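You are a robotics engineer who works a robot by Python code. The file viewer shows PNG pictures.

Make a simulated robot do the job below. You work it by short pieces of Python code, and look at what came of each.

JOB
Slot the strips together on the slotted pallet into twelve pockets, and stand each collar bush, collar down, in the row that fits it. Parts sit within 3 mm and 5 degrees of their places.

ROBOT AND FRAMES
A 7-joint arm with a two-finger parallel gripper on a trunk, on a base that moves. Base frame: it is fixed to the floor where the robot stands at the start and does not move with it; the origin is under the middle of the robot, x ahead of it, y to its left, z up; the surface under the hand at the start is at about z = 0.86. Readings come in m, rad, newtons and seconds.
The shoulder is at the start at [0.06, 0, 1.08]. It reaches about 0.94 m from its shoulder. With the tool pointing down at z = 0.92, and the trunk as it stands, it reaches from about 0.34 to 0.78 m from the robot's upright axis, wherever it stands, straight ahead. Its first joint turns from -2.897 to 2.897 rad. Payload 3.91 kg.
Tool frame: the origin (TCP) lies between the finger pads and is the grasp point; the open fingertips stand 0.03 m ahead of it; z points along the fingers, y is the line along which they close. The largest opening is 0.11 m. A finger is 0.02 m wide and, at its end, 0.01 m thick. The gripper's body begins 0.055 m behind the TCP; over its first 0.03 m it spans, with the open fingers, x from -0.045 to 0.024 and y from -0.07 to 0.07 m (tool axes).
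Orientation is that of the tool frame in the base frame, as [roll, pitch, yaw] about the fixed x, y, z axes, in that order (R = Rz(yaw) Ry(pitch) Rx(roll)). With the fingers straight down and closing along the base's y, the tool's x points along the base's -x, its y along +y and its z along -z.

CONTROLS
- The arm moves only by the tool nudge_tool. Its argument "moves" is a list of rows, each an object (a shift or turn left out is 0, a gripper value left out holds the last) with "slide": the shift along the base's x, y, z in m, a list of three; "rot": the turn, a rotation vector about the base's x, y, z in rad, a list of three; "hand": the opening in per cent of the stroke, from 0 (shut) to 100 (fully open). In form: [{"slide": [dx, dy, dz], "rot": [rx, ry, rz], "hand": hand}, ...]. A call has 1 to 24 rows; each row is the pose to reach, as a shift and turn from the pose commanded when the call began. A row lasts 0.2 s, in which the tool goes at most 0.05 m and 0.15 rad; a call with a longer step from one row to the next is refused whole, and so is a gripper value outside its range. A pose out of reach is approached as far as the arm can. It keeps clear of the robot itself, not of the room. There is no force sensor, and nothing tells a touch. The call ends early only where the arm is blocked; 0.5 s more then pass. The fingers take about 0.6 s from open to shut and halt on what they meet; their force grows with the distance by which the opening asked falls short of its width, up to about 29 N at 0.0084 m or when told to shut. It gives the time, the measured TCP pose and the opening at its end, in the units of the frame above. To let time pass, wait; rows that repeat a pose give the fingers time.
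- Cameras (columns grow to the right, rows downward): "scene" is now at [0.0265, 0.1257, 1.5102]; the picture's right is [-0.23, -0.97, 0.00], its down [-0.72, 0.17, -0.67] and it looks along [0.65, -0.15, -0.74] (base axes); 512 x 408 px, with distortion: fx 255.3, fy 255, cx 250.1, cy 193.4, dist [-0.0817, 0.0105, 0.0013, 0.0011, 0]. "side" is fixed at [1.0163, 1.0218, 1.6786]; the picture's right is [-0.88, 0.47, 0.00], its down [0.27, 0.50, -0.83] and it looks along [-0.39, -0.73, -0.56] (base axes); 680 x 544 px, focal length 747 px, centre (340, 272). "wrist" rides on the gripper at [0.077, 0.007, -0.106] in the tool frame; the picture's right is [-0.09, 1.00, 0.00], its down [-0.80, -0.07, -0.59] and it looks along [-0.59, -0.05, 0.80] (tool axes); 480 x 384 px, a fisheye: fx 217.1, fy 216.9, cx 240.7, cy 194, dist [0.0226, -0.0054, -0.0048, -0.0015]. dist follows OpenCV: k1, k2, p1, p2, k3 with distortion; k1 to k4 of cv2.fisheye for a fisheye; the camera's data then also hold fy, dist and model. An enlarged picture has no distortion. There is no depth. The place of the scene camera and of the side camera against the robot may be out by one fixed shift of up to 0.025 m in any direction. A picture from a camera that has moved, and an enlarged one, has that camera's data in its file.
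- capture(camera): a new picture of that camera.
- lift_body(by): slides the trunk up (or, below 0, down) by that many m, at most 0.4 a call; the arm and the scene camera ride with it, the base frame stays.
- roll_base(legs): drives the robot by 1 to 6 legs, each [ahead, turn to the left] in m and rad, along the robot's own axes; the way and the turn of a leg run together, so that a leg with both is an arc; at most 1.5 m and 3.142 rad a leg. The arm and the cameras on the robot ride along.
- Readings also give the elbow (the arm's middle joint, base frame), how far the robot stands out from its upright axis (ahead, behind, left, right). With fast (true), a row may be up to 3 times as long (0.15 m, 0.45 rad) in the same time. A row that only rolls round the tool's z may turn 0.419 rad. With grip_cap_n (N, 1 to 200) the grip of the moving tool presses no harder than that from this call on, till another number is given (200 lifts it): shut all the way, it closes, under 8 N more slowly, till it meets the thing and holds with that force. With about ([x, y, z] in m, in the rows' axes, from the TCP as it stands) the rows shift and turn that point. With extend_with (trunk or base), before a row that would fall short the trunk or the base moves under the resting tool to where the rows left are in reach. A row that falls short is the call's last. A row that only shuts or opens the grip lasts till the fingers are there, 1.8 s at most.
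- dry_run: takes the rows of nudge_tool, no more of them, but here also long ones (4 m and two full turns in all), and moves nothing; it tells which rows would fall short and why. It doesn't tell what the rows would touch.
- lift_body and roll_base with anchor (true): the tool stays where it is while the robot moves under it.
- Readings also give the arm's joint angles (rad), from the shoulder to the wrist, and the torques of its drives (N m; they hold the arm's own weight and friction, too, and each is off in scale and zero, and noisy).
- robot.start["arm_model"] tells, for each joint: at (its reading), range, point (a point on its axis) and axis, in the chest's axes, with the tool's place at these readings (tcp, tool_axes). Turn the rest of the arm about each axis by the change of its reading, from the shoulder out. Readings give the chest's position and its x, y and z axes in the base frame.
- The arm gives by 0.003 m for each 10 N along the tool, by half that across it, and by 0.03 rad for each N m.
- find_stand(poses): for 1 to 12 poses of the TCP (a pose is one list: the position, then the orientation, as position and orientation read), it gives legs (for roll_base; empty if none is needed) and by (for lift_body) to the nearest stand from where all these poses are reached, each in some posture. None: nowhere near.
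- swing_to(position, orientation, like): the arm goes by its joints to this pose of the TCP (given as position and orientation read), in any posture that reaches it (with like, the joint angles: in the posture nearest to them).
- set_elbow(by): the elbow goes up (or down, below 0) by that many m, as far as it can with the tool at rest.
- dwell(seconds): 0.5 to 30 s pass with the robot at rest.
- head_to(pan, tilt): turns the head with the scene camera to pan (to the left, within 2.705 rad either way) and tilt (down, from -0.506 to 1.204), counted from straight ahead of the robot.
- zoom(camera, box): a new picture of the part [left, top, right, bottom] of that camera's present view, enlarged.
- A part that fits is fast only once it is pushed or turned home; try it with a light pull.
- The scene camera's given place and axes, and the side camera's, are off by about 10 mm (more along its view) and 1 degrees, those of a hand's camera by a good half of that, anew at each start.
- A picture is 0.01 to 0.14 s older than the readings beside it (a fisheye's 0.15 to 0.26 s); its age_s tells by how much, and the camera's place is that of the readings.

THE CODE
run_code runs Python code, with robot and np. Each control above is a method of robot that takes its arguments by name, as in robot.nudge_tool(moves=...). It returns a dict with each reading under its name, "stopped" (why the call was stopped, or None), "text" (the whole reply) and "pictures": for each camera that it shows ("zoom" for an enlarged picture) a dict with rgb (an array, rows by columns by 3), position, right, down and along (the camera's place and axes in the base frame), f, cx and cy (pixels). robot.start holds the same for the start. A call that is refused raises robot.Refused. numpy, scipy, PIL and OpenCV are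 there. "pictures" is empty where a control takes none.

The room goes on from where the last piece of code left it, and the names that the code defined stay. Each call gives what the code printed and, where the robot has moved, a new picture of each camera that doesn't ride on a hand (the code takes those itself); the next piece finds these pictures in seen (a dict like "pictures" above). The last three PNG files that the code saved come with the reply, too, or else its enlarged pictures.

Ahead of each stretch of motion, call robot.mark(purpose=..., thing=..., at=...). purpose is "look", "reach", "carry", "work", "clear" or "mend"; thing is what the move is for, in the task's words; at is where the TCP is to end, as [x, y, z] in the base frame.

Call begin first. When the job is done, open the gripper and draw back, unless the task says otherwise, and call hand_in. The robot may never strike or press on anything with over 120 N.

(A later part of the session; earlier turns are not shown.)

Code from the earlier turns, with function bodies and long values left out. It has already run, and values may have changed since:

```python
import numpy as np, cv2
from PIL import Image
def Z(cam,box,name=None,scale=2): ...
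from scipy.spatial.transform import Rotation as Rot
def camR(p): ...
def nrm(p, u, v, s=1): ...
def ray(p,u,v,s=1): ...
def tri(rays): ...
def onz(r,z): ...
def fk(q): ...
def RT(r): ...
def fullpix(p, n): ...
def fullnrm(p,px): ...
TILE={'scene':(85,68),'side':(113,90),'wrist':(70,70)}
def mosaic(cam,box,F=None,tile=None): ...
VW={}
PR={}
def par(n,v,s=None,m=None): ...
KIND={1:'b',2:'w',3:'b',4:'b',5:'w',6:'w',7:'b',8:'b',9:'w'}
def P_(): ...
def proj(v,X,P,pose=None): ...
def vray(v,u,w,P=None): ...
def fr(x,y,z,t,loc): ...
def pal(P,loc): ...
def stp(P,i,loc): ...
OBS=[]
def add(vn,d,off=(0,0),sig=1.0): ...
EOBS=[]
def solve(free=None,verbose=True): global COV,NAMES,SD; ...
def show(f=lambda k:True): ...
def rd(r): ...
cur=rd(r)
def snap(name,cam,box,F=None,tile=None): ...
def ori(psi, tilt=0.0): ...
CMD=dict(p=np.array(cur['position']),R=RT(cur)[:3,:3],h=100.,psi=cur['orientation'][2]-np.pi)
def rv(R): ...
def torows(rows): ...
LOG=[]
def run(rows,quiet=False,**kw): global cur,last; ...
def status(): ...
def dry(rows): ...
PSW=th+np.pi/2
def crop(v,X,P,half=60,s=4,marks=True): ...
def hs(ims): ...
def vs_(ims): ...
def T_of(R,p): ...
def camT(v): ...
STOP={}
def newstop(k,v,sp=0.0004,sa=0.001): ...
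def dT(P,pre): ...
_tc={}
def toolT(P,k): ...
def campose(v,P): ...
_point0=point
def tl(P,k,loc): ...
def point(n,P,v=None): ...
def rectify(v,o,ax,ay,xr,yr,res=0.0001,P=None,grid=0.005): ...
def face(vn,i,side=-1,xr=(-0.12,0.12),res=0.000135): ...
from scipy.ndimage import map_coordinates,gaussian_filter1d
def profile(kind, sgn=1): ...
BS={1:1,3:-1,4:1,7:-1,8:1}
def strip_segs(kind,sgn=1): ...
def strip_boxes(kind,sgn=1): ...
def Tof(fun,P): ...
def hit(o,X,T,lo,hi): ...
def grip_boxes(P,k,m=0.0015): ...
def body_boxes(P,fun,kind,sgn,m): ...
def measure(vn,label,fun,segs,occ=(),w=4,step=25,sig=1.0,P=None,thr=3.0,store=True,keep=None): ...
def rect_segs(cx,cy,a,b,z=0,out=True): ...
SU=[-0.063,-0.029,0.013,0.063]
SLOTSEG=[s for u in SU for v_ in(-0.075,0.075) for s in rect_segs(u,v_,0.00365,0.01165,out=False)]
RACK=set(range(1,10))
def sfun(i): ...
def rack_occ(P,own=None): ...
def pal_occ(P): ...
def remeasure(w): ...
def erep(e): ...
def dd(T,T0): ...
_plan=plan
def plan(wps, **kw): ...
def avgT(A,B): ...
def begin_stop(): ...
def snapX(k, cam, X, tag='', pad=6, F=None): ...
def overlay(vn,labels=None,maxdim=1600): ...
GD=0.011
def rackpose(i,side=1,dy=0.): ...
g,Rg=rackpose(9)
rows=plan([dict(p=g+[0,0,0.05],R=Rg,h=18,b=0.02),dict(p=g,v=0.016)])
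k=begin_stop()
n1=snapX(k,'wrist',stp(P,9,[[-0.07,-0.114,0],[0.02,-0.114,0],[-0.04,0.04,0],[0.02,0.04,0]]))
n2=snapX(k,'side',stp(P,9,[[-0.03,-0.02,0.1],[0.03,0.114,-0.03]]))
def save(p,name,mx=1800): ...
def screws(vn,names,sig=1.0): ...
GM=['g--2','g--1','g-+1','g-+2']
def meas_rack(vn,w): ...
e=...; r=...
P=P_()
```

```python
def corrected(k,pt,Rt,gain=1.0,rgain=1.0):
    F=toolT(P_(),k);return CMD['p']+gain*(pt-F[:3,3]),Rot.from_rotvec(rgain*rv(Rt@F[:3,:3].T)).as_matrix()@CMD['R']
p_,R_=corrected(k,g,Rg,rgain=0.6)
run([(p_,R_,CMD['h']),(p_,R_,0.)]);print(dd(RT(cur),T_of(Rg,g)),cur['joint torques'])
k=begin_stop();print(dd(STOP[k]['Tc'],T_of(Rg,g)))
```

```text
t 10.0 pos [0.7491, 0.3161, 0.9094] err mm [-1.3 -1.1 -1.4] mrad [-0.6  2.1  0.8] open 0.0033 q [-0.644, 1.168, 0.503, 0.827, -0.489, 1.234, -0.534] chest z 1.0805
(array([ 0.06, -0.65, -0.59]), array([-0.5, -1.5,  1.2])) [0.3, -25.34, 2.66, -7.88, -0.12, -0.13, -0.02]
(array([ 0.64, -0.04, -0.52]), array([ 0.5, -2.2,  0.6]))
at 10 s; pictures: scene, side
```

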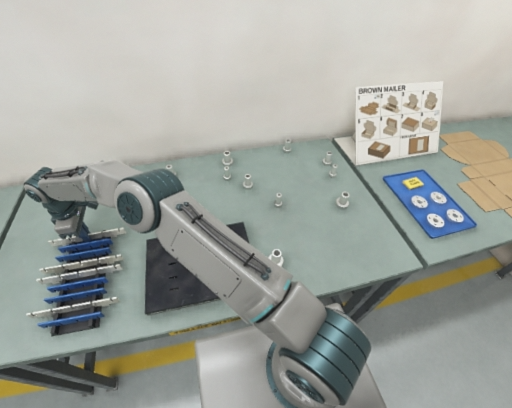

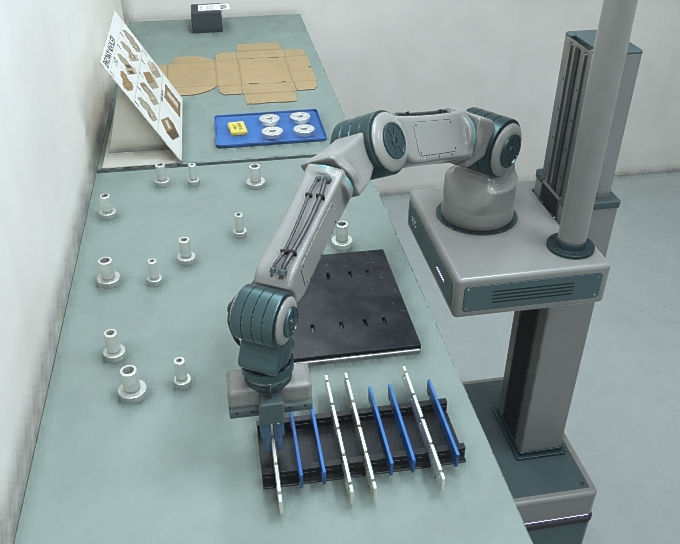

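```python
RS=np.array([[0,-1,0],[-1,0,0],[0,0,-1.]])  # strip axes in the tool frame
def newheld(i,k,dy=0.):
    for a,s in zip('xyz',(0.0003,0.001,0.001)): par(f'H{i}_d{a}',0.,s)
    for a,s in zip('xyz',(0.01,0.004,0.004)): par(f'H{i}_a{a}',0.,s)
    HELD[i]=dict(dy=dy);RACK.discard(i)
HELD={}
def heldT(P,i):
    R,d=dT(P,f'H{i}');return T_of(RS@R,RS@(np.array([0,-HELD[i]['dy'],-GD])+d))
def hfun(i,k):
    def f(P,loc): T=toolT(P,k)@heldT(P,i);return np.atleast_2d(loc)@T[:3,:3].T+T[:3,3]
    return f
newheld(9,k)
def whiteT(P,j,dz=0.): return T_of(Rot.from_euler('z',P['pth']).as_matrix(),pal(P,[SU[j],0,0.025+dz])[0])
P=P_();Tt=whiteT(P,3,0.012)@np.linalg.inv(heldT(P,9))
print('block top',tri([vray(VW['sd0'],850+308,550+372),vray(VW['sc1'],1043,606)]))
robot.mark(purpose='carry',thing='white strip',at=(Tt[:3,3]-[0,0,0.012]).tolist())
rows=plan([dict(p=CMD['p']+[0,0,0.018],v=0.016,b=0),dict(p=CMD['p']+[0,0,0.07],b=0.025),dict(p=Tt[:3,3]+[0,0,0.05],R=Tt[:3,:3],b=0.025),dict(p=Tt[:3,3],v=0.02)]);print(len(rows));run(rows)
k=begin_stop();print(dd(STOP[k]['Tc'],Tt));P=P_()
n1=snapX(k,'wrist',pal(P,[[0.08,-0.125,0.035],[-0.0,-0.11,0],[-0.04,0.04,0],[0.08,0.04,0.035]]))
n2=snapX(k,'side',pal(P,[[0.12,0,0.13],[0.0,0,0.13],[0.063,0.114,0],[-0.07,0.09,0]]))
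n3=snapX(k,'scene',pal(P,[[0.063,0.12,0.04],[0.063,-0.12,0.04],[-0.03,0.1,0],[-0.03,-0.1,0]]))
save(VW[n1],'a.png');save(hs([VW[n2]['rgb'],VW[n3]['rgb']]),'b.png')
```

```text
block top (array([0.61979361, 0.05825279, 0.90913611]), [np.float64(0.0001894403358464918), np.float64(0.0001894403358464847)])
14
t 13.1 pos [0.5587, 0.033, 0.9272] err mm [-1.3  1.2 -1.8] mrad [ 0.1 -2.8  1.2] open 0.0033 q [-0.01, 0.506, 0.541, 2.121, -0.443, 0.621, -0.702] chest z 1.0805
(array([-0.19,  1.41, -1.85]), array([ 1.1, -2.6,  0.3]))
at 13 s; pictures: scene, side, a.png, b.png
```

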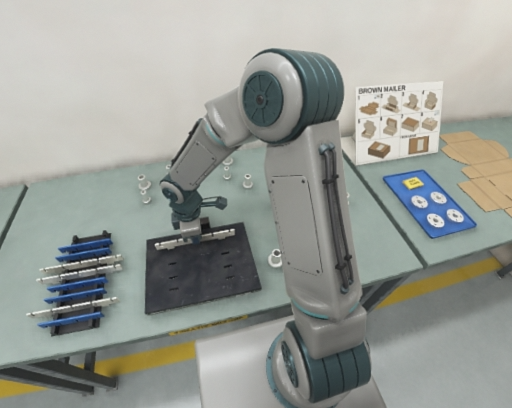

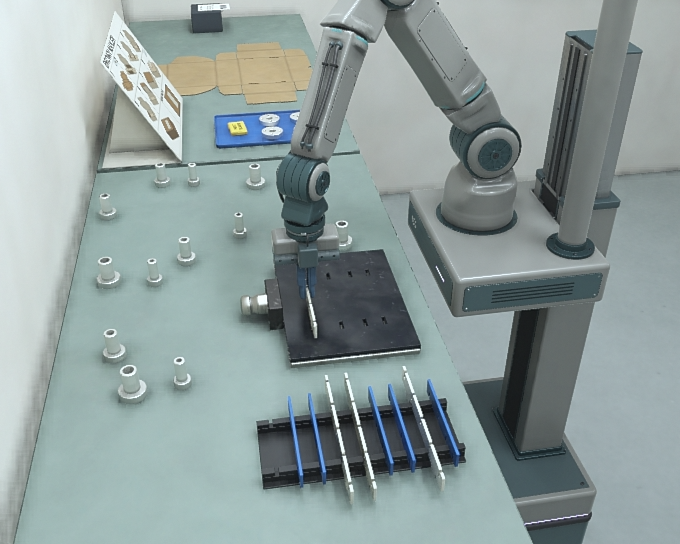

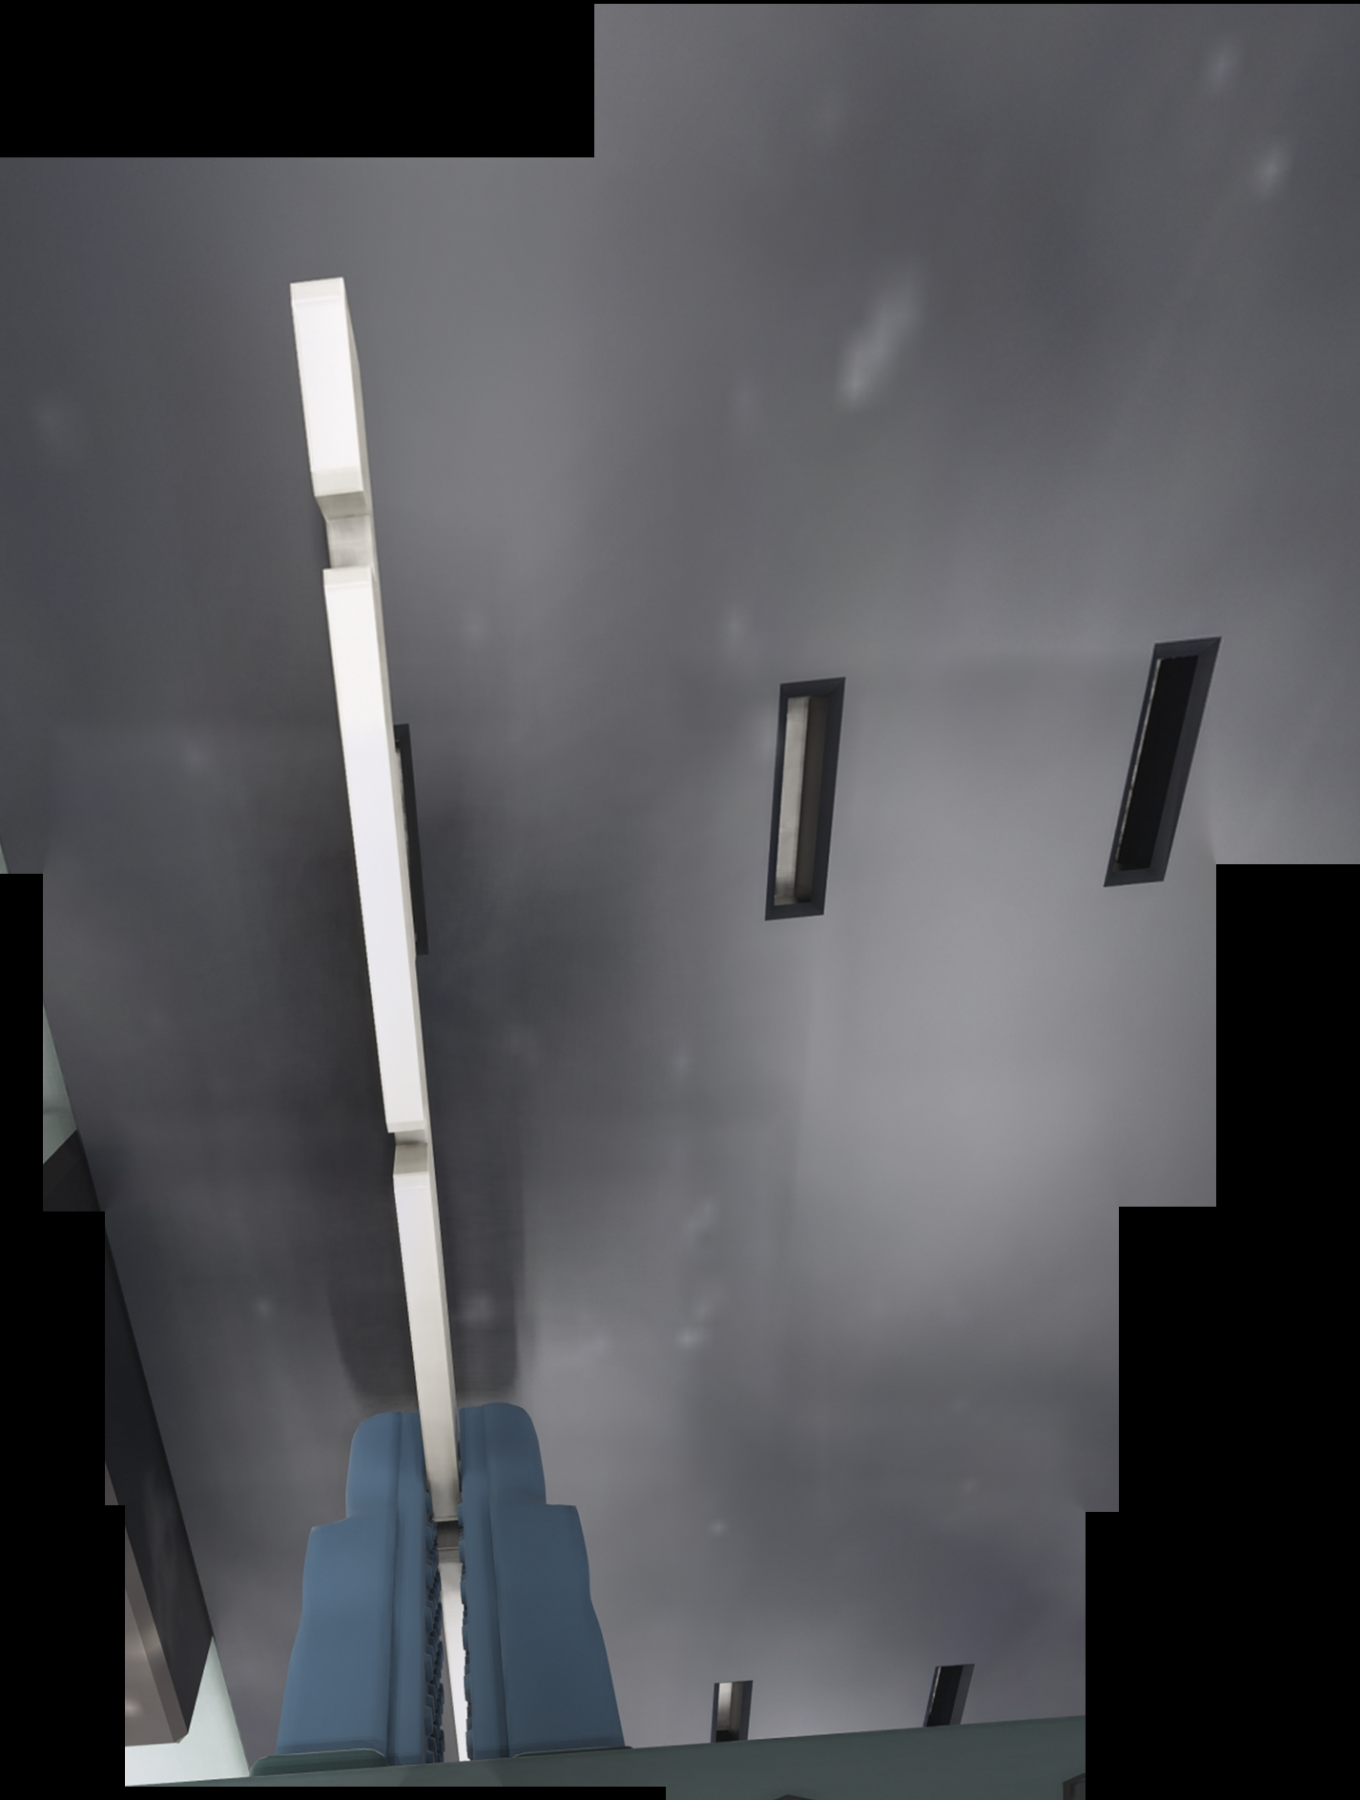

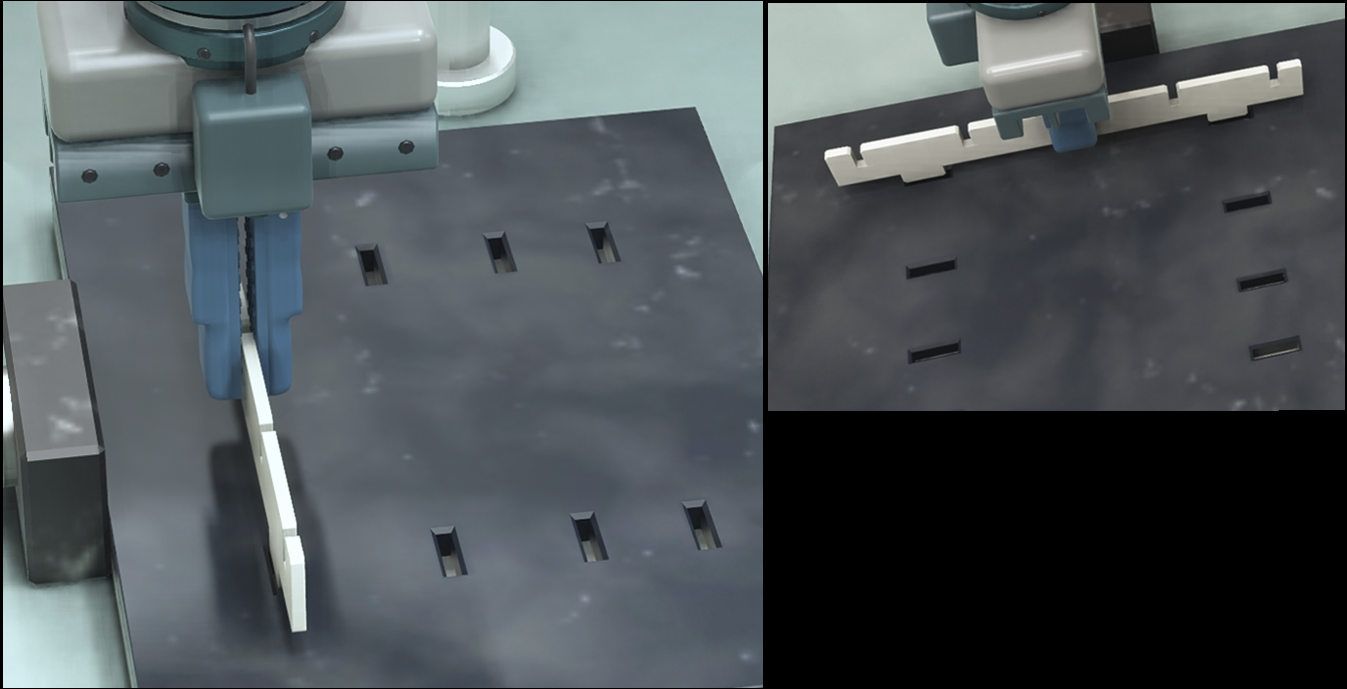

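```python
PLACED={}   # strip id -> (fun, kind, sgn)
def solve_local(k,extra=()):
    global OBS,EOBS
    O,E=OBS,EOBS
    OBS=[o for o in O if VW[o[0]]['stop']==k];EOBS=[o for o in E if VW[o[0]]['stop']==k]
    try:
        r,e=solve(lambda n:n.startswith((f'T{k}_',f'S{k}_')+tuple(extra)),verbose=False);erep(e)
    finally: OBS,EOBS=O,E
def placed_occ(P,own=None):
    o=[]
    for j,(f,kd,sg) in PLACED.items(): o+=body_boxes(P,f,kd,sg,-0.0003 if j==own else 0.0008)
    return o
def meas_pal(k,names,i=None,ws=(1.0,0.45),extra=()):
    for wm in ws:
        P=P_();g=grip_boxes(P,k,0.002)
        for vn in names:
            cam=VW[vn]['cam'];w=max(2.5,{'wrist':10,'side':5,'scene':4}[cam]*wm);sg={'wrist':2.,'side':1.,'scene':1.2}[cam];step={'wrist':70,'side':35,'scene':30}[cam]
            hb=body_boxes(P,hfun(i,k),KIND[i],-1,0.001) if i else []
            measure(vn,'slots',pal,SLOTSEG,g+hb+placed_occ(P),w=w if cam=='wrist' else 2.5,step=step,thr=2.5,sig=sg)
            if i: measure(vn,'held',hfun(i,k),strip_segs(KIND[i],-1),g+body_boxes(P,hfun(i,k),KIND[i],-1,-0.0003)+placed_occ(P),w=w,step=step,thr=4,sig=sg)
            for j,(f,kd,s_) in PLACED.items():
                measure(vn,f'p{j}',f,strip_segs(kd,s_),g+hb+placed_occ(P,j),w=w,step=step,thr=4,sig=sg,keep=lambda L:L[:,2]>-0.0245)
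            if cam=='side' and abs(rv(toolT(P,k)[:3,:3]@ori(PSW).T)).max()<0.3: screws(vn,GM)
        solve_local(k,tuple(extra)+((f'H{i}_',) if i else ()))
def inpal(P,X): T=Tof(pal,P);return (np.atleast_2d(X)-T[:3,3])@T[:3,:3]
def rep_white(i,k,j):
    P=P_();X=inpal(P,hfun(i,k)(P,[[0,-0.075,-0.033],[0,0.075,-0.033],[0,0,0]]))-[[SU[j],-0.075,0],[SU[j],0.075,0],[SU[j],0,0.025]]
    print('tab R, tab L, top mid (u,v,z mm):',(X*1000).round(2).tolist())
meas_pal(k,[n1,n2,n3],9);rep_white(9,k,3);show(lambda n:n.startswith((f'T{k}_','H9')))
solve();rep_white(9,k,3);show(lambda n:n.startswith((f'T{k}_','H9','wrist','p','kz')))
save(overlay(n1),'a.png');save(hs([overlay(n2),overlay(n3)]),'b.png')
```

```text
{('w6', 's'): (17, 2.36), ('w6', 'h'): (53, 0.49), ('sd6', 's'): (25, 0.28), ('sd6', 'h'): (22, 0.59), ('sc6', 's'): (21, 0.41), ('sc6', 'h'): (33, 0.48)}
{('w6', 's'): (16, 1.7), ('w6', 'h'): (54, 0.52), ('sd6', 's'): (25, 0.28), ('sd6', 'h'): (23, 0.47), ('sc6', 's'): (22, 0.48), ('sc6', 'h'): (34, 0.55)}
tab R, tab L, top mid (u,v,z mm): [[-0.59, 0.95, 2.25], [-0.25, 0.95, 1.82], [-0.32, 1.04, 10.04]]
H9_dx=0.1±0.1  H9_dy=-0.1±0.1  H9_dz=-0.3±0.2  H9_ax=-2.8±1.7  H9_ay=1.8±2.1  H9_az=-0.8±0.8  T6_dx=0.1±0.1  T6_ax=-0.7±1.0  T6_dy=-0.2±0.1  T6_ay=3.7±1.2  T6_dz=0.1±0.2  T6_az=-1.8±1.0
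  big w0 f++ [-6.9  0.9]
cost 294.44615971086773 n 2351
tab R, tab L, top mid (u,v,z mm): [[-0.59, 0.95, 2.25], [-0.25, 0.95, 1.82], [-0.32, 1.04, 10.04]]
wrist_rx=-0.6±0.8  wrist_tx=-1.9±0.1  wrist_ry=16.3±0.7  wrist_ty=1.5±0.4  wrist_rz=9.7±0.8  wrist_tz=-13.7±0.5  px=500.1±0.2  py=51.4±0.2  pz=881.0±0.6  pth=-316.4±0.8  pa=109.5±0.1  pb=149.6±0.1  kzw=899.0±0.6  kzb=899.0±0.6  H9_dx=0.1±0.1  H9_dy=-0.1±0.1  H9_dz=-0.3±0.6  H9_ax=-2.8±1.8  H9_ay=1.8±2.2  H9_az=-0.8±1.0  T6_dx=0.1±0.2  T6_ax=-0.7±1.0  T6_dy=-0.2±0.2  T6_ay=3.7±1.3  T6_dz=0.1±0.2  T6_az=-1.8±1.0
at 13 s; pictures: a.png, b.png
```

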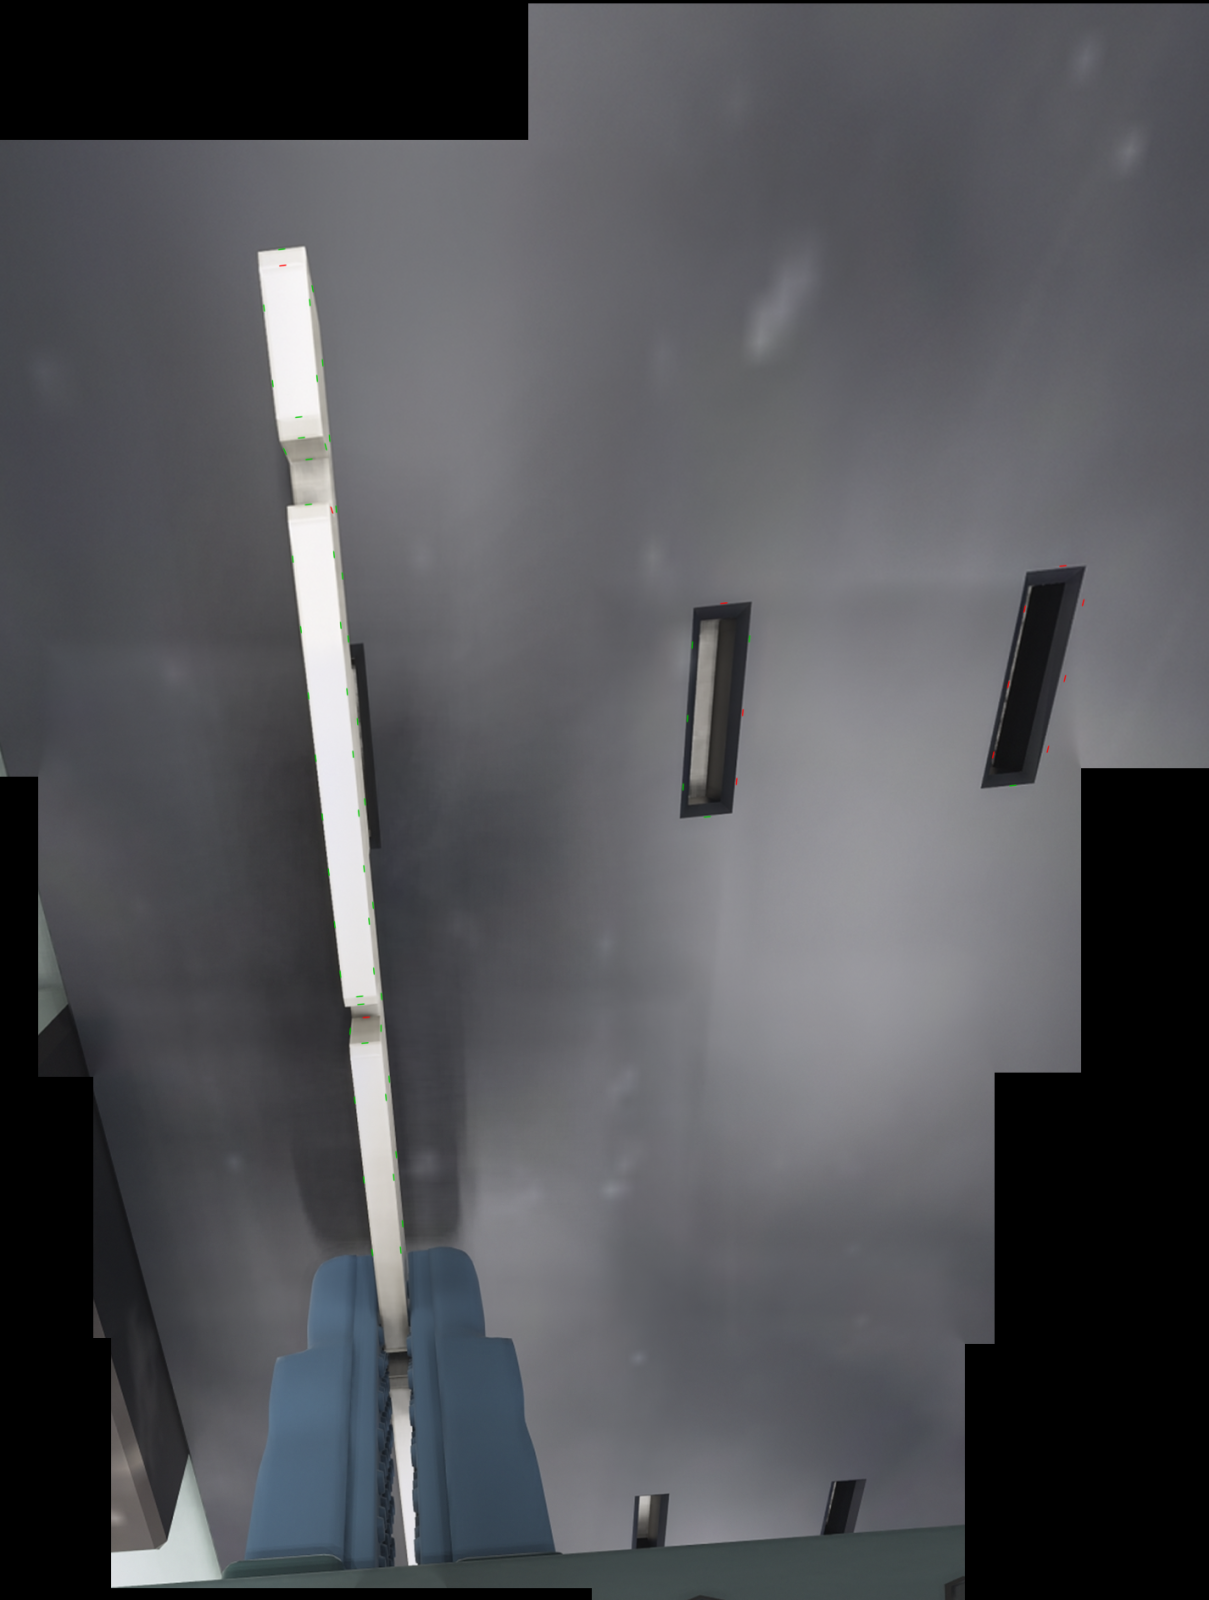

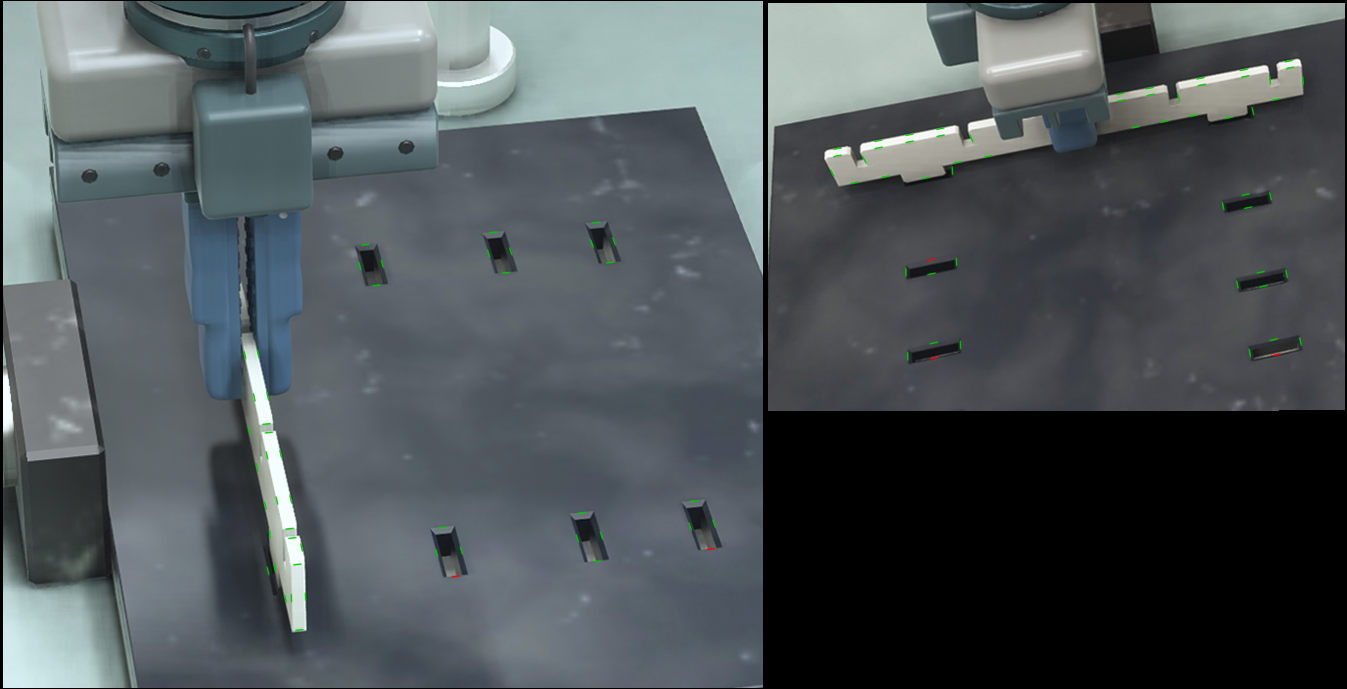

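```python
_tc.clear()
def slots_wrist(vn,occ,w=14,sig=2.,step=50):
    # outer rim of the pallet slots: the outermost clear step from plate to dark chamfer
    v=VW[vn];P=P_();pose=campose(v,P);L=[];N=[];D=[]
    for a,b,n1,n2 in SLOTSEG:
        X=pal(P,[a,b])
        if (((X-pose[1])@pose[0])[:,2]<0.02).any(): continue
        ln=np.linalg.norm(np.diff(proj(v,X,P,pose),axis=0));n=int(min(5,max(1,ln//step)))
        if ln<12: continue
        for t in (np.arange(n)+0.5)/n: L.append(a+t*(b-a));N.append(n2);D.append((b-a)/np.linalg.norm(b-a))
    L,N,D=map(np.array,(L,N,D));X=pal(P,L);ok=np.ones(len(L),bool)
    for Tb,lo,hi in occ: ok&=~hit(pose[1],X,Tb,lo,hi)&~hit(pose[1],pal(P,L-N*0.0015),Tb,lo,hi)
    px=proj(v,X,P,pose);tg=proj(v,pal(P,L+D*1e-4),P,pose)-px;tg/=np.linalg.norm(tg,axis=1)[:,None];nn=np.c_[-tg[:,1],tg[:,0]]
    nn*=np.sign(((proj(v,pal(P,L+N*1e-4),P,pose)-px)*nn).sum(1))[:,None]
    H,W=v['rgb'].shape[:2];ok&=(px[:,0]>w+10)&(px[:,0]<W-w-10)&(px[:,1]>w+10)&(px[:,1]<H-w-10);s=np.arange(-w-3,w+3.01,0.25);out=[]
    for i in np.nonzero(ok)[0]:
        g=px[i]+s[:,None,None]*nn[i]+np.linspace(-4,4,7)[None,:,None]*tg[i]
        pr=cv2.remap(v['rgb'],g[...,0].astype(np.float32),g[...,1].astype(np.float32),cv2.INTER_CUBIC).astype(float)
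        if (pr.sum(2)==0).any(): continue
        gm=-gaussian_filter1d(pr.mean((1,2)),3,order=1)*4
        js=[j for j in range(12,len(s)-12) if abs(gm[j])>3.5 and abs(gm[j])>=max(abs(gm[j-10:j+11]))]
        if not js or gm[js[0]]<0: continue
        j=js[0];out.append((i,s[j]+0.125*(gm[j-1]-gm[j+1])/(gm[j-1]-2*gm[j]+gm[j+1]-1e-9)))
    EOBS[:]=[e for e in EOBS if (e[0],e[1])!=(vn,'slots')]
    if out:
        idx=[i for i,_ in out];o=np.array([o for _,o in out]);Lk=L[idx];EOBS.append((vn,'slots',lambda P,Lk=Lk:pal(P,Lk),px[idx]+o[:,None]*nn[idx],nn[idx],sig))
    return len(out)
_measure=measure
def measure(vn,label,fun,segs,occ=(),**kw):
    if label=='slots' and VW[vn]['cam']=='wrist' and VW[vn]['stop']>=2: return slots_wrist(vn,occ,sig=kw.get('sig',1.5))
    return _measure(vn,label,fun,segs,occ,**kw)
measure('w2','slots',pal,SLOTSEG,grip_boxes(P_(),2,0.003),sig=1.5)
meas_pal(k,[n1,n2,n3],9);rep_white(9,k,3)
r,e=solve();erep(e);meas_pal(k,[n1,n2,n3],9,ws=(0.4,));r,e=solve();erep(e);rep_white(9,k,3);show(lambda n:n.startswith(('T','H9','wrist','p','kz','g','f')))
save(overlay(n1),'a.png')
```

```text
{('w6', 's'): (28, 1.76), ('w6', 'h'): (54, 0.62), ('sd6', 's'): (25, 0.28), ('sd6', 'h'): (23, 0.36), ('sc6', 's'): (21, 0.31), ('sc6', 'h'): (34, 0.43)}
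{('w6', 's'): (28, 1.69), ('w6', 'h'): (54, 0.61), ('sd6', 's'): (25, 0.28), ('sd6', 'h'): (23, 0.4), ('sc6', 's'): (21, 0.28), ('sc6', 'h'): (34, 0.41)}
tab R, tab L, top mid (u,v,z mm): [[-0.48, 1.02, 2.89], [-0.27, 1.02, 2.03], [-0.2, 1.21, 10.46]]
  big w0 f++ [-7.6  1. ]
  big w0 f-+ [-5.4  3.1]
cost 271.4624419212623 n 2342
{('sc0', 's'): (29, 0.18), ('sc0', 'k'): (204, 0.32), ('sd0', 's'): (39, 0.2), ('sd0', 'k'): (293, 0.34), ('w0', 's'): (23, 0.12), ('w0', 'k'): (90, 0.33), ('sc1', 's'): (33, 0.21), ('sc1', 'k'): (329, 0.33), ('w1', 's'): (44, 0.22), ('w1', 'k'): (4, 0.96), ('w2', 'k'): (12, 0.7), ('w3', 'k'): (271, 0.42), ('w4', 'k'): (133, 0.55), ('w2', 's'): (25, 0.31), ('w6', 's'): (28, 1.59), ('w6', 'h'): (54, 0.59), ('sd6', 's'): (25, 0.3), ('sd6', 'h'): (23, 0.45), ('sc6', 's'): (21, 0.34), ('sc6', 'h'): (34, 0.45)}
{('w6', 's'): (28, 1.62), ('w6', 'h'): (55, 0.58), ('sd6', 's'): (25, 0.31), ('sd6', 'h'): (23, 0.48), ('sc6', 's'): (22, 0.33), ('sc6', 'h'): (34, 0.47)}
  big w0 f++ [-7.6  1. ]
  big w0 f-+ [-5.4  3.1]
cost 271.1880092685253 n 2344
{('sc0', 's'): (29, 0.17), ('sc0', 'k'): (204, 0.32), ('sd0', 's'): (39, 0.18), ('sd0', 'k'): (293, 0.34), ('w0', 's'): (23, 0.11), ('w0', 'k'): (90, 0.33), ('sc1', 's'): (33, 0.2), ('sc1', 'k'): (329, 0.34), ('w1', 's'): (44, 0.22), ('w1', 'k'): (4, 0.94), ('w2', 'k'): (12, 0.7), ('w3', 'k'): (271, 0.42), ('w4', 'k'): (133, 0.55), ('w2', 's'): (25, 0.3), ('w6', 's'): (28, 1.63), ('w6', 'h'): (55, 0.58), ('sd6', 's'): (25, 0.28), ('sd6', 'h'): (23, 0.49), ('sc6', 's'): (22, 0.33), ('sc6', 'h'): (34, 0.48)}
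tab R, tab L, top mid (u,v,z mm): [[-0.48, 0.99, 2.98], [-0.27, 0.99, 2.04], [-0.21, 1.19, 10.51]]
wrist_rx=-0.3±0.8  wrist_tx=-2.0±0.1  wrist_ry=17.0±0.7  wrist_ty=1.6±0.4  wrist_rz=10.1±0.7  wrist_tz=-14.0±0.5  px=499.9±0.2  py=51.5±0.2  pz=881.1±0.6  pth=-316.1±0.8  pa=109.6±0.1  pb=149.6±0.1  kzw=899.1±0.6  kzb=899.1±0.6  fz=30.0±0.5  fx=9.6±0.3  T0_dx=0.1±0.3  T0_ax=-1.4±0.7  T0_dy=-0.3±0.3  T0_ay=-0.6±0.8  T0_dz=-0.6±0.3  T0_az=0.2±0.6  T1_dx=-0.4±0.3  T1_ax=-0.4±0.7  T1_dy=-0.1±0.3  T1_ay=0.0±0.8  T1_dz=-0.1±0.3  T1_az=0.0±0.6  T2_dx=0.5±0.2  T2_ax=-2.4±1.1  T2_dy=-0.1±0.2  T2_ay=0.6±0.8  T2_dz=-0.1±0.3  T2_az=-0.5±0.7  T3_dx=-0.2±0.2  T3_ax=1.0±0.8  T3_dy=0.7±0.3  T3_ay=0.4±0.6  T3_dz=0.7±0.3  T3_az=0.1±0.6  gx=23.2±0.2  gy1=25.2±0.1  gy2=45.9±0.1  gz=-63.7±0.6  T4_dx=-0.1±0.3  T4_ax=1.3±1.0  T4_dy=-0.2±0.3  T4_ay=0.5±0.8  T4_dz=-0.3±0.3  T4_az=0.4±0.7  T5_dx=-0.0±0.4  T5_ax=0.0±1.0  T5_dy=-0.0±0.4  T5_ay=-0.0±1.0  T5_dz=-0.0±0.4  T5_az=-0.0±1.0  H9_dx=0.1±0.1  H9_dy=-0.2±0.1  H9_dz=-0.2±0.6  H9_ax=-3.7±2.0  H9_ay=2.1±2.2  H9_az=-0.9±1.0  T6_dx=0.2±0.2  T6_ax=-2.5±1.6  T6_dy=0.2±0.2  T6_ay=6.3±1.3  T6_dz=0.6±0.3  T6_az=-0.6±0.8
at 13 s; pictures: a.png
```

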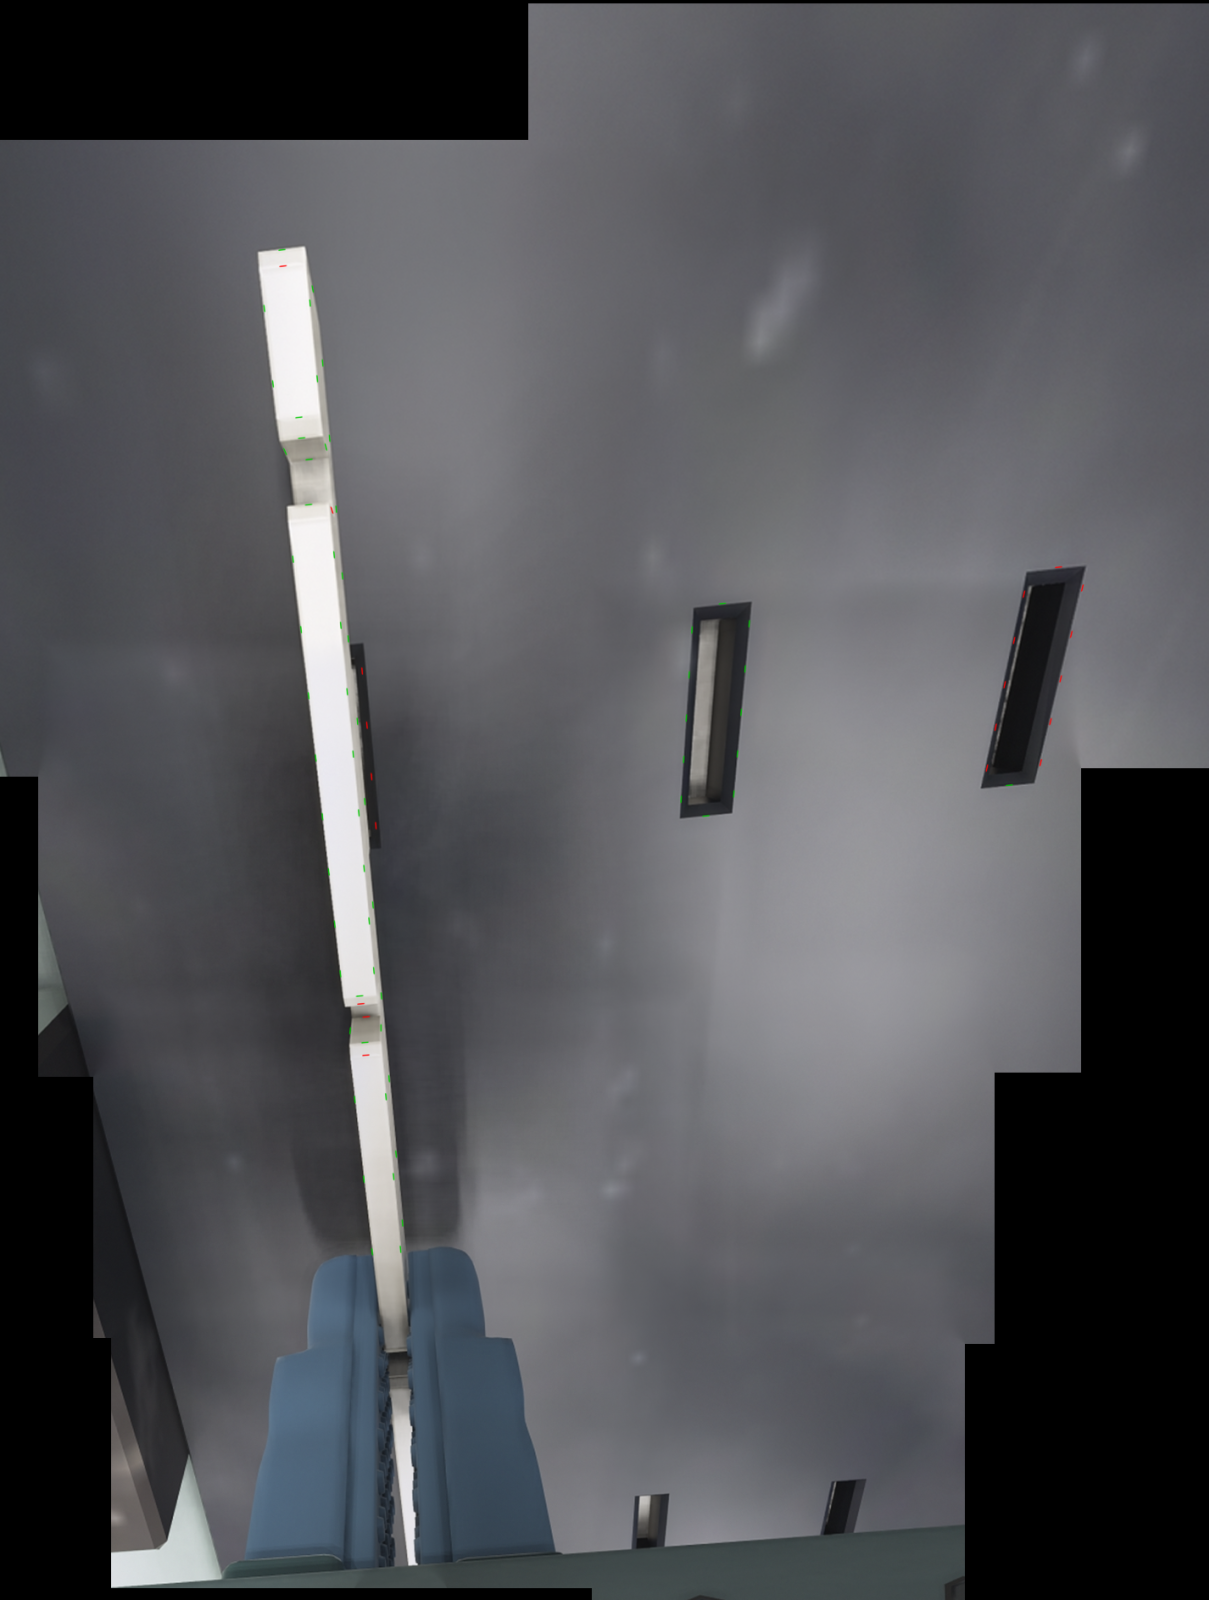

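```python
_toolT=toolT
def toolT(P,k):
    if isinstance(k,tuple):
        T=_toolT(P,k[0]).copy();T[:3,3]+=[P[f'T{k[0]}_l{a}'] for a in 'xyz'];return T
    return _toolT(P,k)
def addlag(k,z=0.001):
    for a,m,s in zip('xyz',(0,0,z),(0.0002,0.0002,0.001)): par(f'T{k}_l{a}',m,s)
for kk in STOP: addlag(kk,0.001 if kk in(4,6) else 0.)
for a in 'xyz':
    for kk in (0,1): PR[f'T{kk}_l{a}'][2]=1e-5
    for kk in (2,3): PR[f'T{kk}_l{a}'][2]=0.0007
_campose=campose
def campose(v,P):
    R,o=_campose(v,P)
    if v['cam']=='wrist': o=o+[P[f'T{v["stop"]}_l{a}'] for a in 'xyz']
    return R,o
def kv(v): return (v['stop'],) if v['cam']=='wrist' else v['stop']
def point(n,P,v=None):
    if n[0]=='g':
        sx,sy=[1 if a=='+' else -1 for a in n[1:3]];return tl(P,kv(v),[sx*P['gx'],sy*P['gy'+n[3]],P['gz']])[0]
    if n[0]=='f':
        sx,sy=[1 if a=='+' else -1 for a in n[1:3]];return tl(P,kv(v),[sx*P['fx'],sy*v['read']['opening']/2,P['fz']])[0]
    return _point0(n,P,v)
_begin_stop=begin_stop
def begin_stop(z=0.001):
    k=_begin_stop();addlag(k,z);return k
def meas_pal(k,names,i=None,ws=(1.0,0.45),extra=()):
    for wm in ws:
        P=P_();g=grip_boxes(P,k,0.002)
        for vn in names:
            cam=VW[vn]['cam'];w=max(2.5,{'wrist':10,'side':5,'scene':4}[cam]*wm);sg={'wrist':2.,'side':1.,'scene':1.2}[cam];step={'wrist':70,'side':35,'scene':30}[cam];hf=hfun(i,kv(VW[vn]))
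            hb=body_boxes(P,hf,KIND[i],-1,0.001) if i else []
            measure(vn,'slots',pal,SLOTSEG,g+hb+placed_occ(P),w=w if cam=='wrist' else 2.5,step=step,thr=2.5,sig=sg)
            if i: measure(vn,'held',hf,strip_segs(KIND[i],-1),g+body_boxes(P,hf,KIND[i],-1,-0.0003)+placed_occ(P),w=w,step=step,thr=4,sig=sg)
            for j,(f,kd,s_) in PLACED.items():
                measure(vn,f'p{j}',f,strip_segs(kd,s_),g+hb+placed_occ(P,j),w=w,step=step,thr=4,sig=sg,keep=lambda L:L[:,2]>-0.0245)
            if cam=='side' and abs(rv(toolT(P,k)[:3,:3]@ori(PSW).T)).max()<0.3: screws(vn,GM)
        solve_local(k,tuple(extra)+((f'H{i}_',) if i else ()))
meas_pal(k,[n1,n2,n3],9,ws=(0.5,));r,e=solve();erep(e);rep_white(9,k,3);show(lambda n:n.startswith(('T4','T6','H9','wrist','p','kz','g','f')) or '_l' in n)
```

```text
{('w6', 's'): (27, 0.24), ('w6', 'h'): (54, 0.32), ('sd6', 's'): (25, 0.28), ('sd6', 'h'): (23, 0.38), ('sc6', 's'): (21, 0.32), ('sc6', 'h'): (34, 0.54)}
  big w0 f++ [-7.   0.8]
cost 236.10417847956137 n 2362
{('sc0', 's'): (29, 0.17), ('sc0', 'k'): (204, 0.32), ('sd0', 's'): (39, 0.14), ('sd0', 'k'): (293, 0.35), ('w0', 's'): (23, 0.11), ('w0', 'k'): (90, 0.31), ('sc1', 's'): (33, 0.21), ('sc1', 'k'): (329, 0.33), ('w1', 's'): (44, 0.19), ('w1', 'k'): (4, 0.83), ('w2', 'k'): (12, 0.75), ('w3', 'k'): (271, 0.44), ('w4', 'k'): (133, 0.52), ('w2', 's'): (25, 0.29), ('w6', 's'): (27, 0.25), ('w6', 'h'): (54, 0.32), ('sd6', 's'): (25, 0.24), ('sd6', 'h'): (23, 0.33), ('sc6', 's'): (21, 0.29), ('sc6', 'h'): (34, 0.58)}
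tab R, tab L, top mid (u,v,z mm): [[-0.06, 1.1, 1.87], [-0.15, 1.1, 1.84], [-0.08, 1.11, 9.86]]
wrist_rx=-0.8±0.8  wrist_tx=-1.9±0.1  wrist_ry=17.0±0.7  wrist_ty=1.6±0.4  wrist_rz=9.6±0.7  wrist_tz=-13.7±0.5  px=499.9±0.2  py=51.7±0.2  pz=881.2±0.6  pth=-316.0±0.8  pa=109.5±0.1  pb=149.6±0.1  kzw=899.2±0.6  kzb=899.3±0.6  fz=30.0±0.5  fx=9.6±0.3  gx=23.1±0.2  gy1=25.2±0.1  gy2=45.9±0.1  gz=-63.5±0.6  T4_dx=-0.1±0.3  T4_ax=0.8±1.0  T4_dy=-0.1±0.3  T4_ay=0.9±0.9  T4_dz=-0.1±0.3  T4_az=0.3±0.7  H9_dx=0.0±0.1  H9_dy=-0.0±0.2  H9_dz=-0.1±0.6  H9_ax=-1.7±1.9  H9_ay=2.7±2.2  H9_az=0.8±1.0  T6_dx=0.3±0.2  T6_ax=-0.3±1.0  T6_dy=-0.0±0.2  T6_ay=0.3±0.9  T6_dz=0.0±0.2  T6_az=-0.0±0.8  T0_lx=0.0±0.0  T0_ly=-0.0±0.0  T0_lz=-0.0±0.0  T1_lx=-0.0±0.0  T1_ly=0.0±0.0  T1_lz=0.0±0.0  T2_lx=-0.3±0.3  T2_ly=0.1±0.4  T2_lz=-0.0±0.4  T3_lx=0.1±0.2  T3_ly=0.5±0.3  T3_lz=0.7±0.3  T4_lx=-0.0±0.1  T4_ly=-0.0±0.2  T4_lz=0.1±0.4  T5_lx=-0.0±0.2  T5_ly=-0.0±0.2  T5_lz=0.0±1.0  T6_lx=-0.1±0.1  T6_ly=-0.1±0.2  T6_lz=3.1±0.4
at 13 s; pictures: none, as the robot has not moved
```

```python
def addlag(k,z=0.002):
    for a,m,s in zip('xyz',(0,0,z),(0.0003,0.0003,0.002)): par(f'T{k}_l{a}',m,s)
def begin_stop(z=0.002):
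    k=_begin_stop();addlag(k,z);return k
def insert(k,Tt,push=0.001,v=0.005):
    p_,R_=corrected(k,Tt[:3,3],Tt[:3,:3],rgain=0.7);z0=CMD['p'][2];z1=p_[2]-push
    n=int(np.ceil((z0-z1-0.001)/v))+1
    rows=[(np.r_[p_[:2],z0-0.0007],R_,CMD['h'])]+[(np.r_[p_[:2],z0-0.0007+(z1-z0+0.0007)*(0.5-0.5*np.cos(np.pi*(0.15+0.85*a)))],R_,CMD['h']) for a in np.arange(1,n+1)/n]
    print('rows z',[round((r[0][2]-z0)*1000,1) for r in rows],'xy corr',((p_-CMD['p'])[:2]*1000).round(2));run(rows)
P=P_();Tt=whiteT(P,3)@np.linalg.inv(heldT(P,9))
robot.mark(purpose='work',thing='white strip',at=Tt[:3,3].tolist())
insert(k,Tt);print(cur['joint torques'])
k=begin_stop(0.0005);print(dd(STOP[k]['Tc'],Tt));P=P_()
def views_white(k,j,wrist=True):
    P=P_();u=SU[j];ns=[]
    if wrist: ns.append(snapX(k,'wrist',pal(P,[[u+0.015,-0.125,0.035],[u-0.05,-0.11,0],[u-0.06,0.04,0],[u+0.015,0.04,0.035]] if j>0 else [[u+0.04,-0.125,0.035],[u-0.015,-0.11,0],[u-0.015,0.04,0],[u+0.06,0.04,0.035]])))
    ns.append(snapX(k,'side',pal(P,[[u+0.06,0,0.13],[u-0.06,0,0.13],[0.063,0.114,0],[-0.07,0.114,0]])))
    ns.append(snapX(k,'scene',pal(P,[[0.063,0.12,0.04],[0.063,-0.12,0.04],[-0.07,0.12,0],[-0.07,-0.12,0]])))
    return ns
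ns=views_white(k,3);meas_pal(k,ns,9);rep_white(9,k,3);show(lambda n:n.startswith((f'T{k}_','H9')))
save(hs([overlay(ns[1]),overlay(ns[2])]),'b.png')
```

```text
rows z [np.float64(-0.7), np.float64(-4.7), np.float64(-9.0), np.float64(-10.9)] xy corr [-0.28 -1.07]
t 14.2 pos [0.5586, 0.0316, 0.918] err mm [-1.1  0.8 -0.2] mrad [ 2.1 -2.8 -0.4] open 0.0033 q [-0.017, 0.522, 0.527, 2.128, -0.459, 0.599, -0.691] chest z 1.0805
[0.91, -14.45, 0.99, -4.04, -0.18, 0.29, 0.03]
(array([-0.58, -1.01,  1.21]), array([ 1.7, -1.2, -1.5]))
{('w7', 's'): (17, 0.34), ('w7', 'h'): (52, 0.34), ('sd7', 's'): (25, 0.19), ('sd7', 'h'): (22, 0.3), ('sc7', 's'): (25, 0.3), ('sc7', 'h'): (29, 0.5)}
{('w7', 's'): (17, 0.39), ('w7', 'h'): (54, 0.34), ('sd7', 's'): (25, 0.19), ('sd7', 'h'): (23, 0.26), ('sc7', 's'): (23, 0.3), ('sc7', 'h'): (31, 0.47)}
tab R, tab L, top mid (u,v,z mm): [[-0.39, -0.41, -6.68], [-0.34, -0.41, -6.35], [-0.45, -0.48, 1.48]]
H9_dx=-0.1±0.1  H9_dy=-0.0±0.1  H9_dz=-0.0±0.2  H9_ax=-1.4±1.7  H9_ay=0.8±2.1  H9_az=1.4±0.7  T7_dx=0.1±0.1  T7_ax=-0.1±0.9  T7_dy=0.7±0.2  T7_ay=-0.1±0.9  T7_dz=0.2±0.2  T7_az=0.5±0.9  T7_lx=0.2±0.2  T7_ly=0.0±0.2  T7_lz=1.0±0.4
at 14 s; pictures: scene, side, b.png
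```

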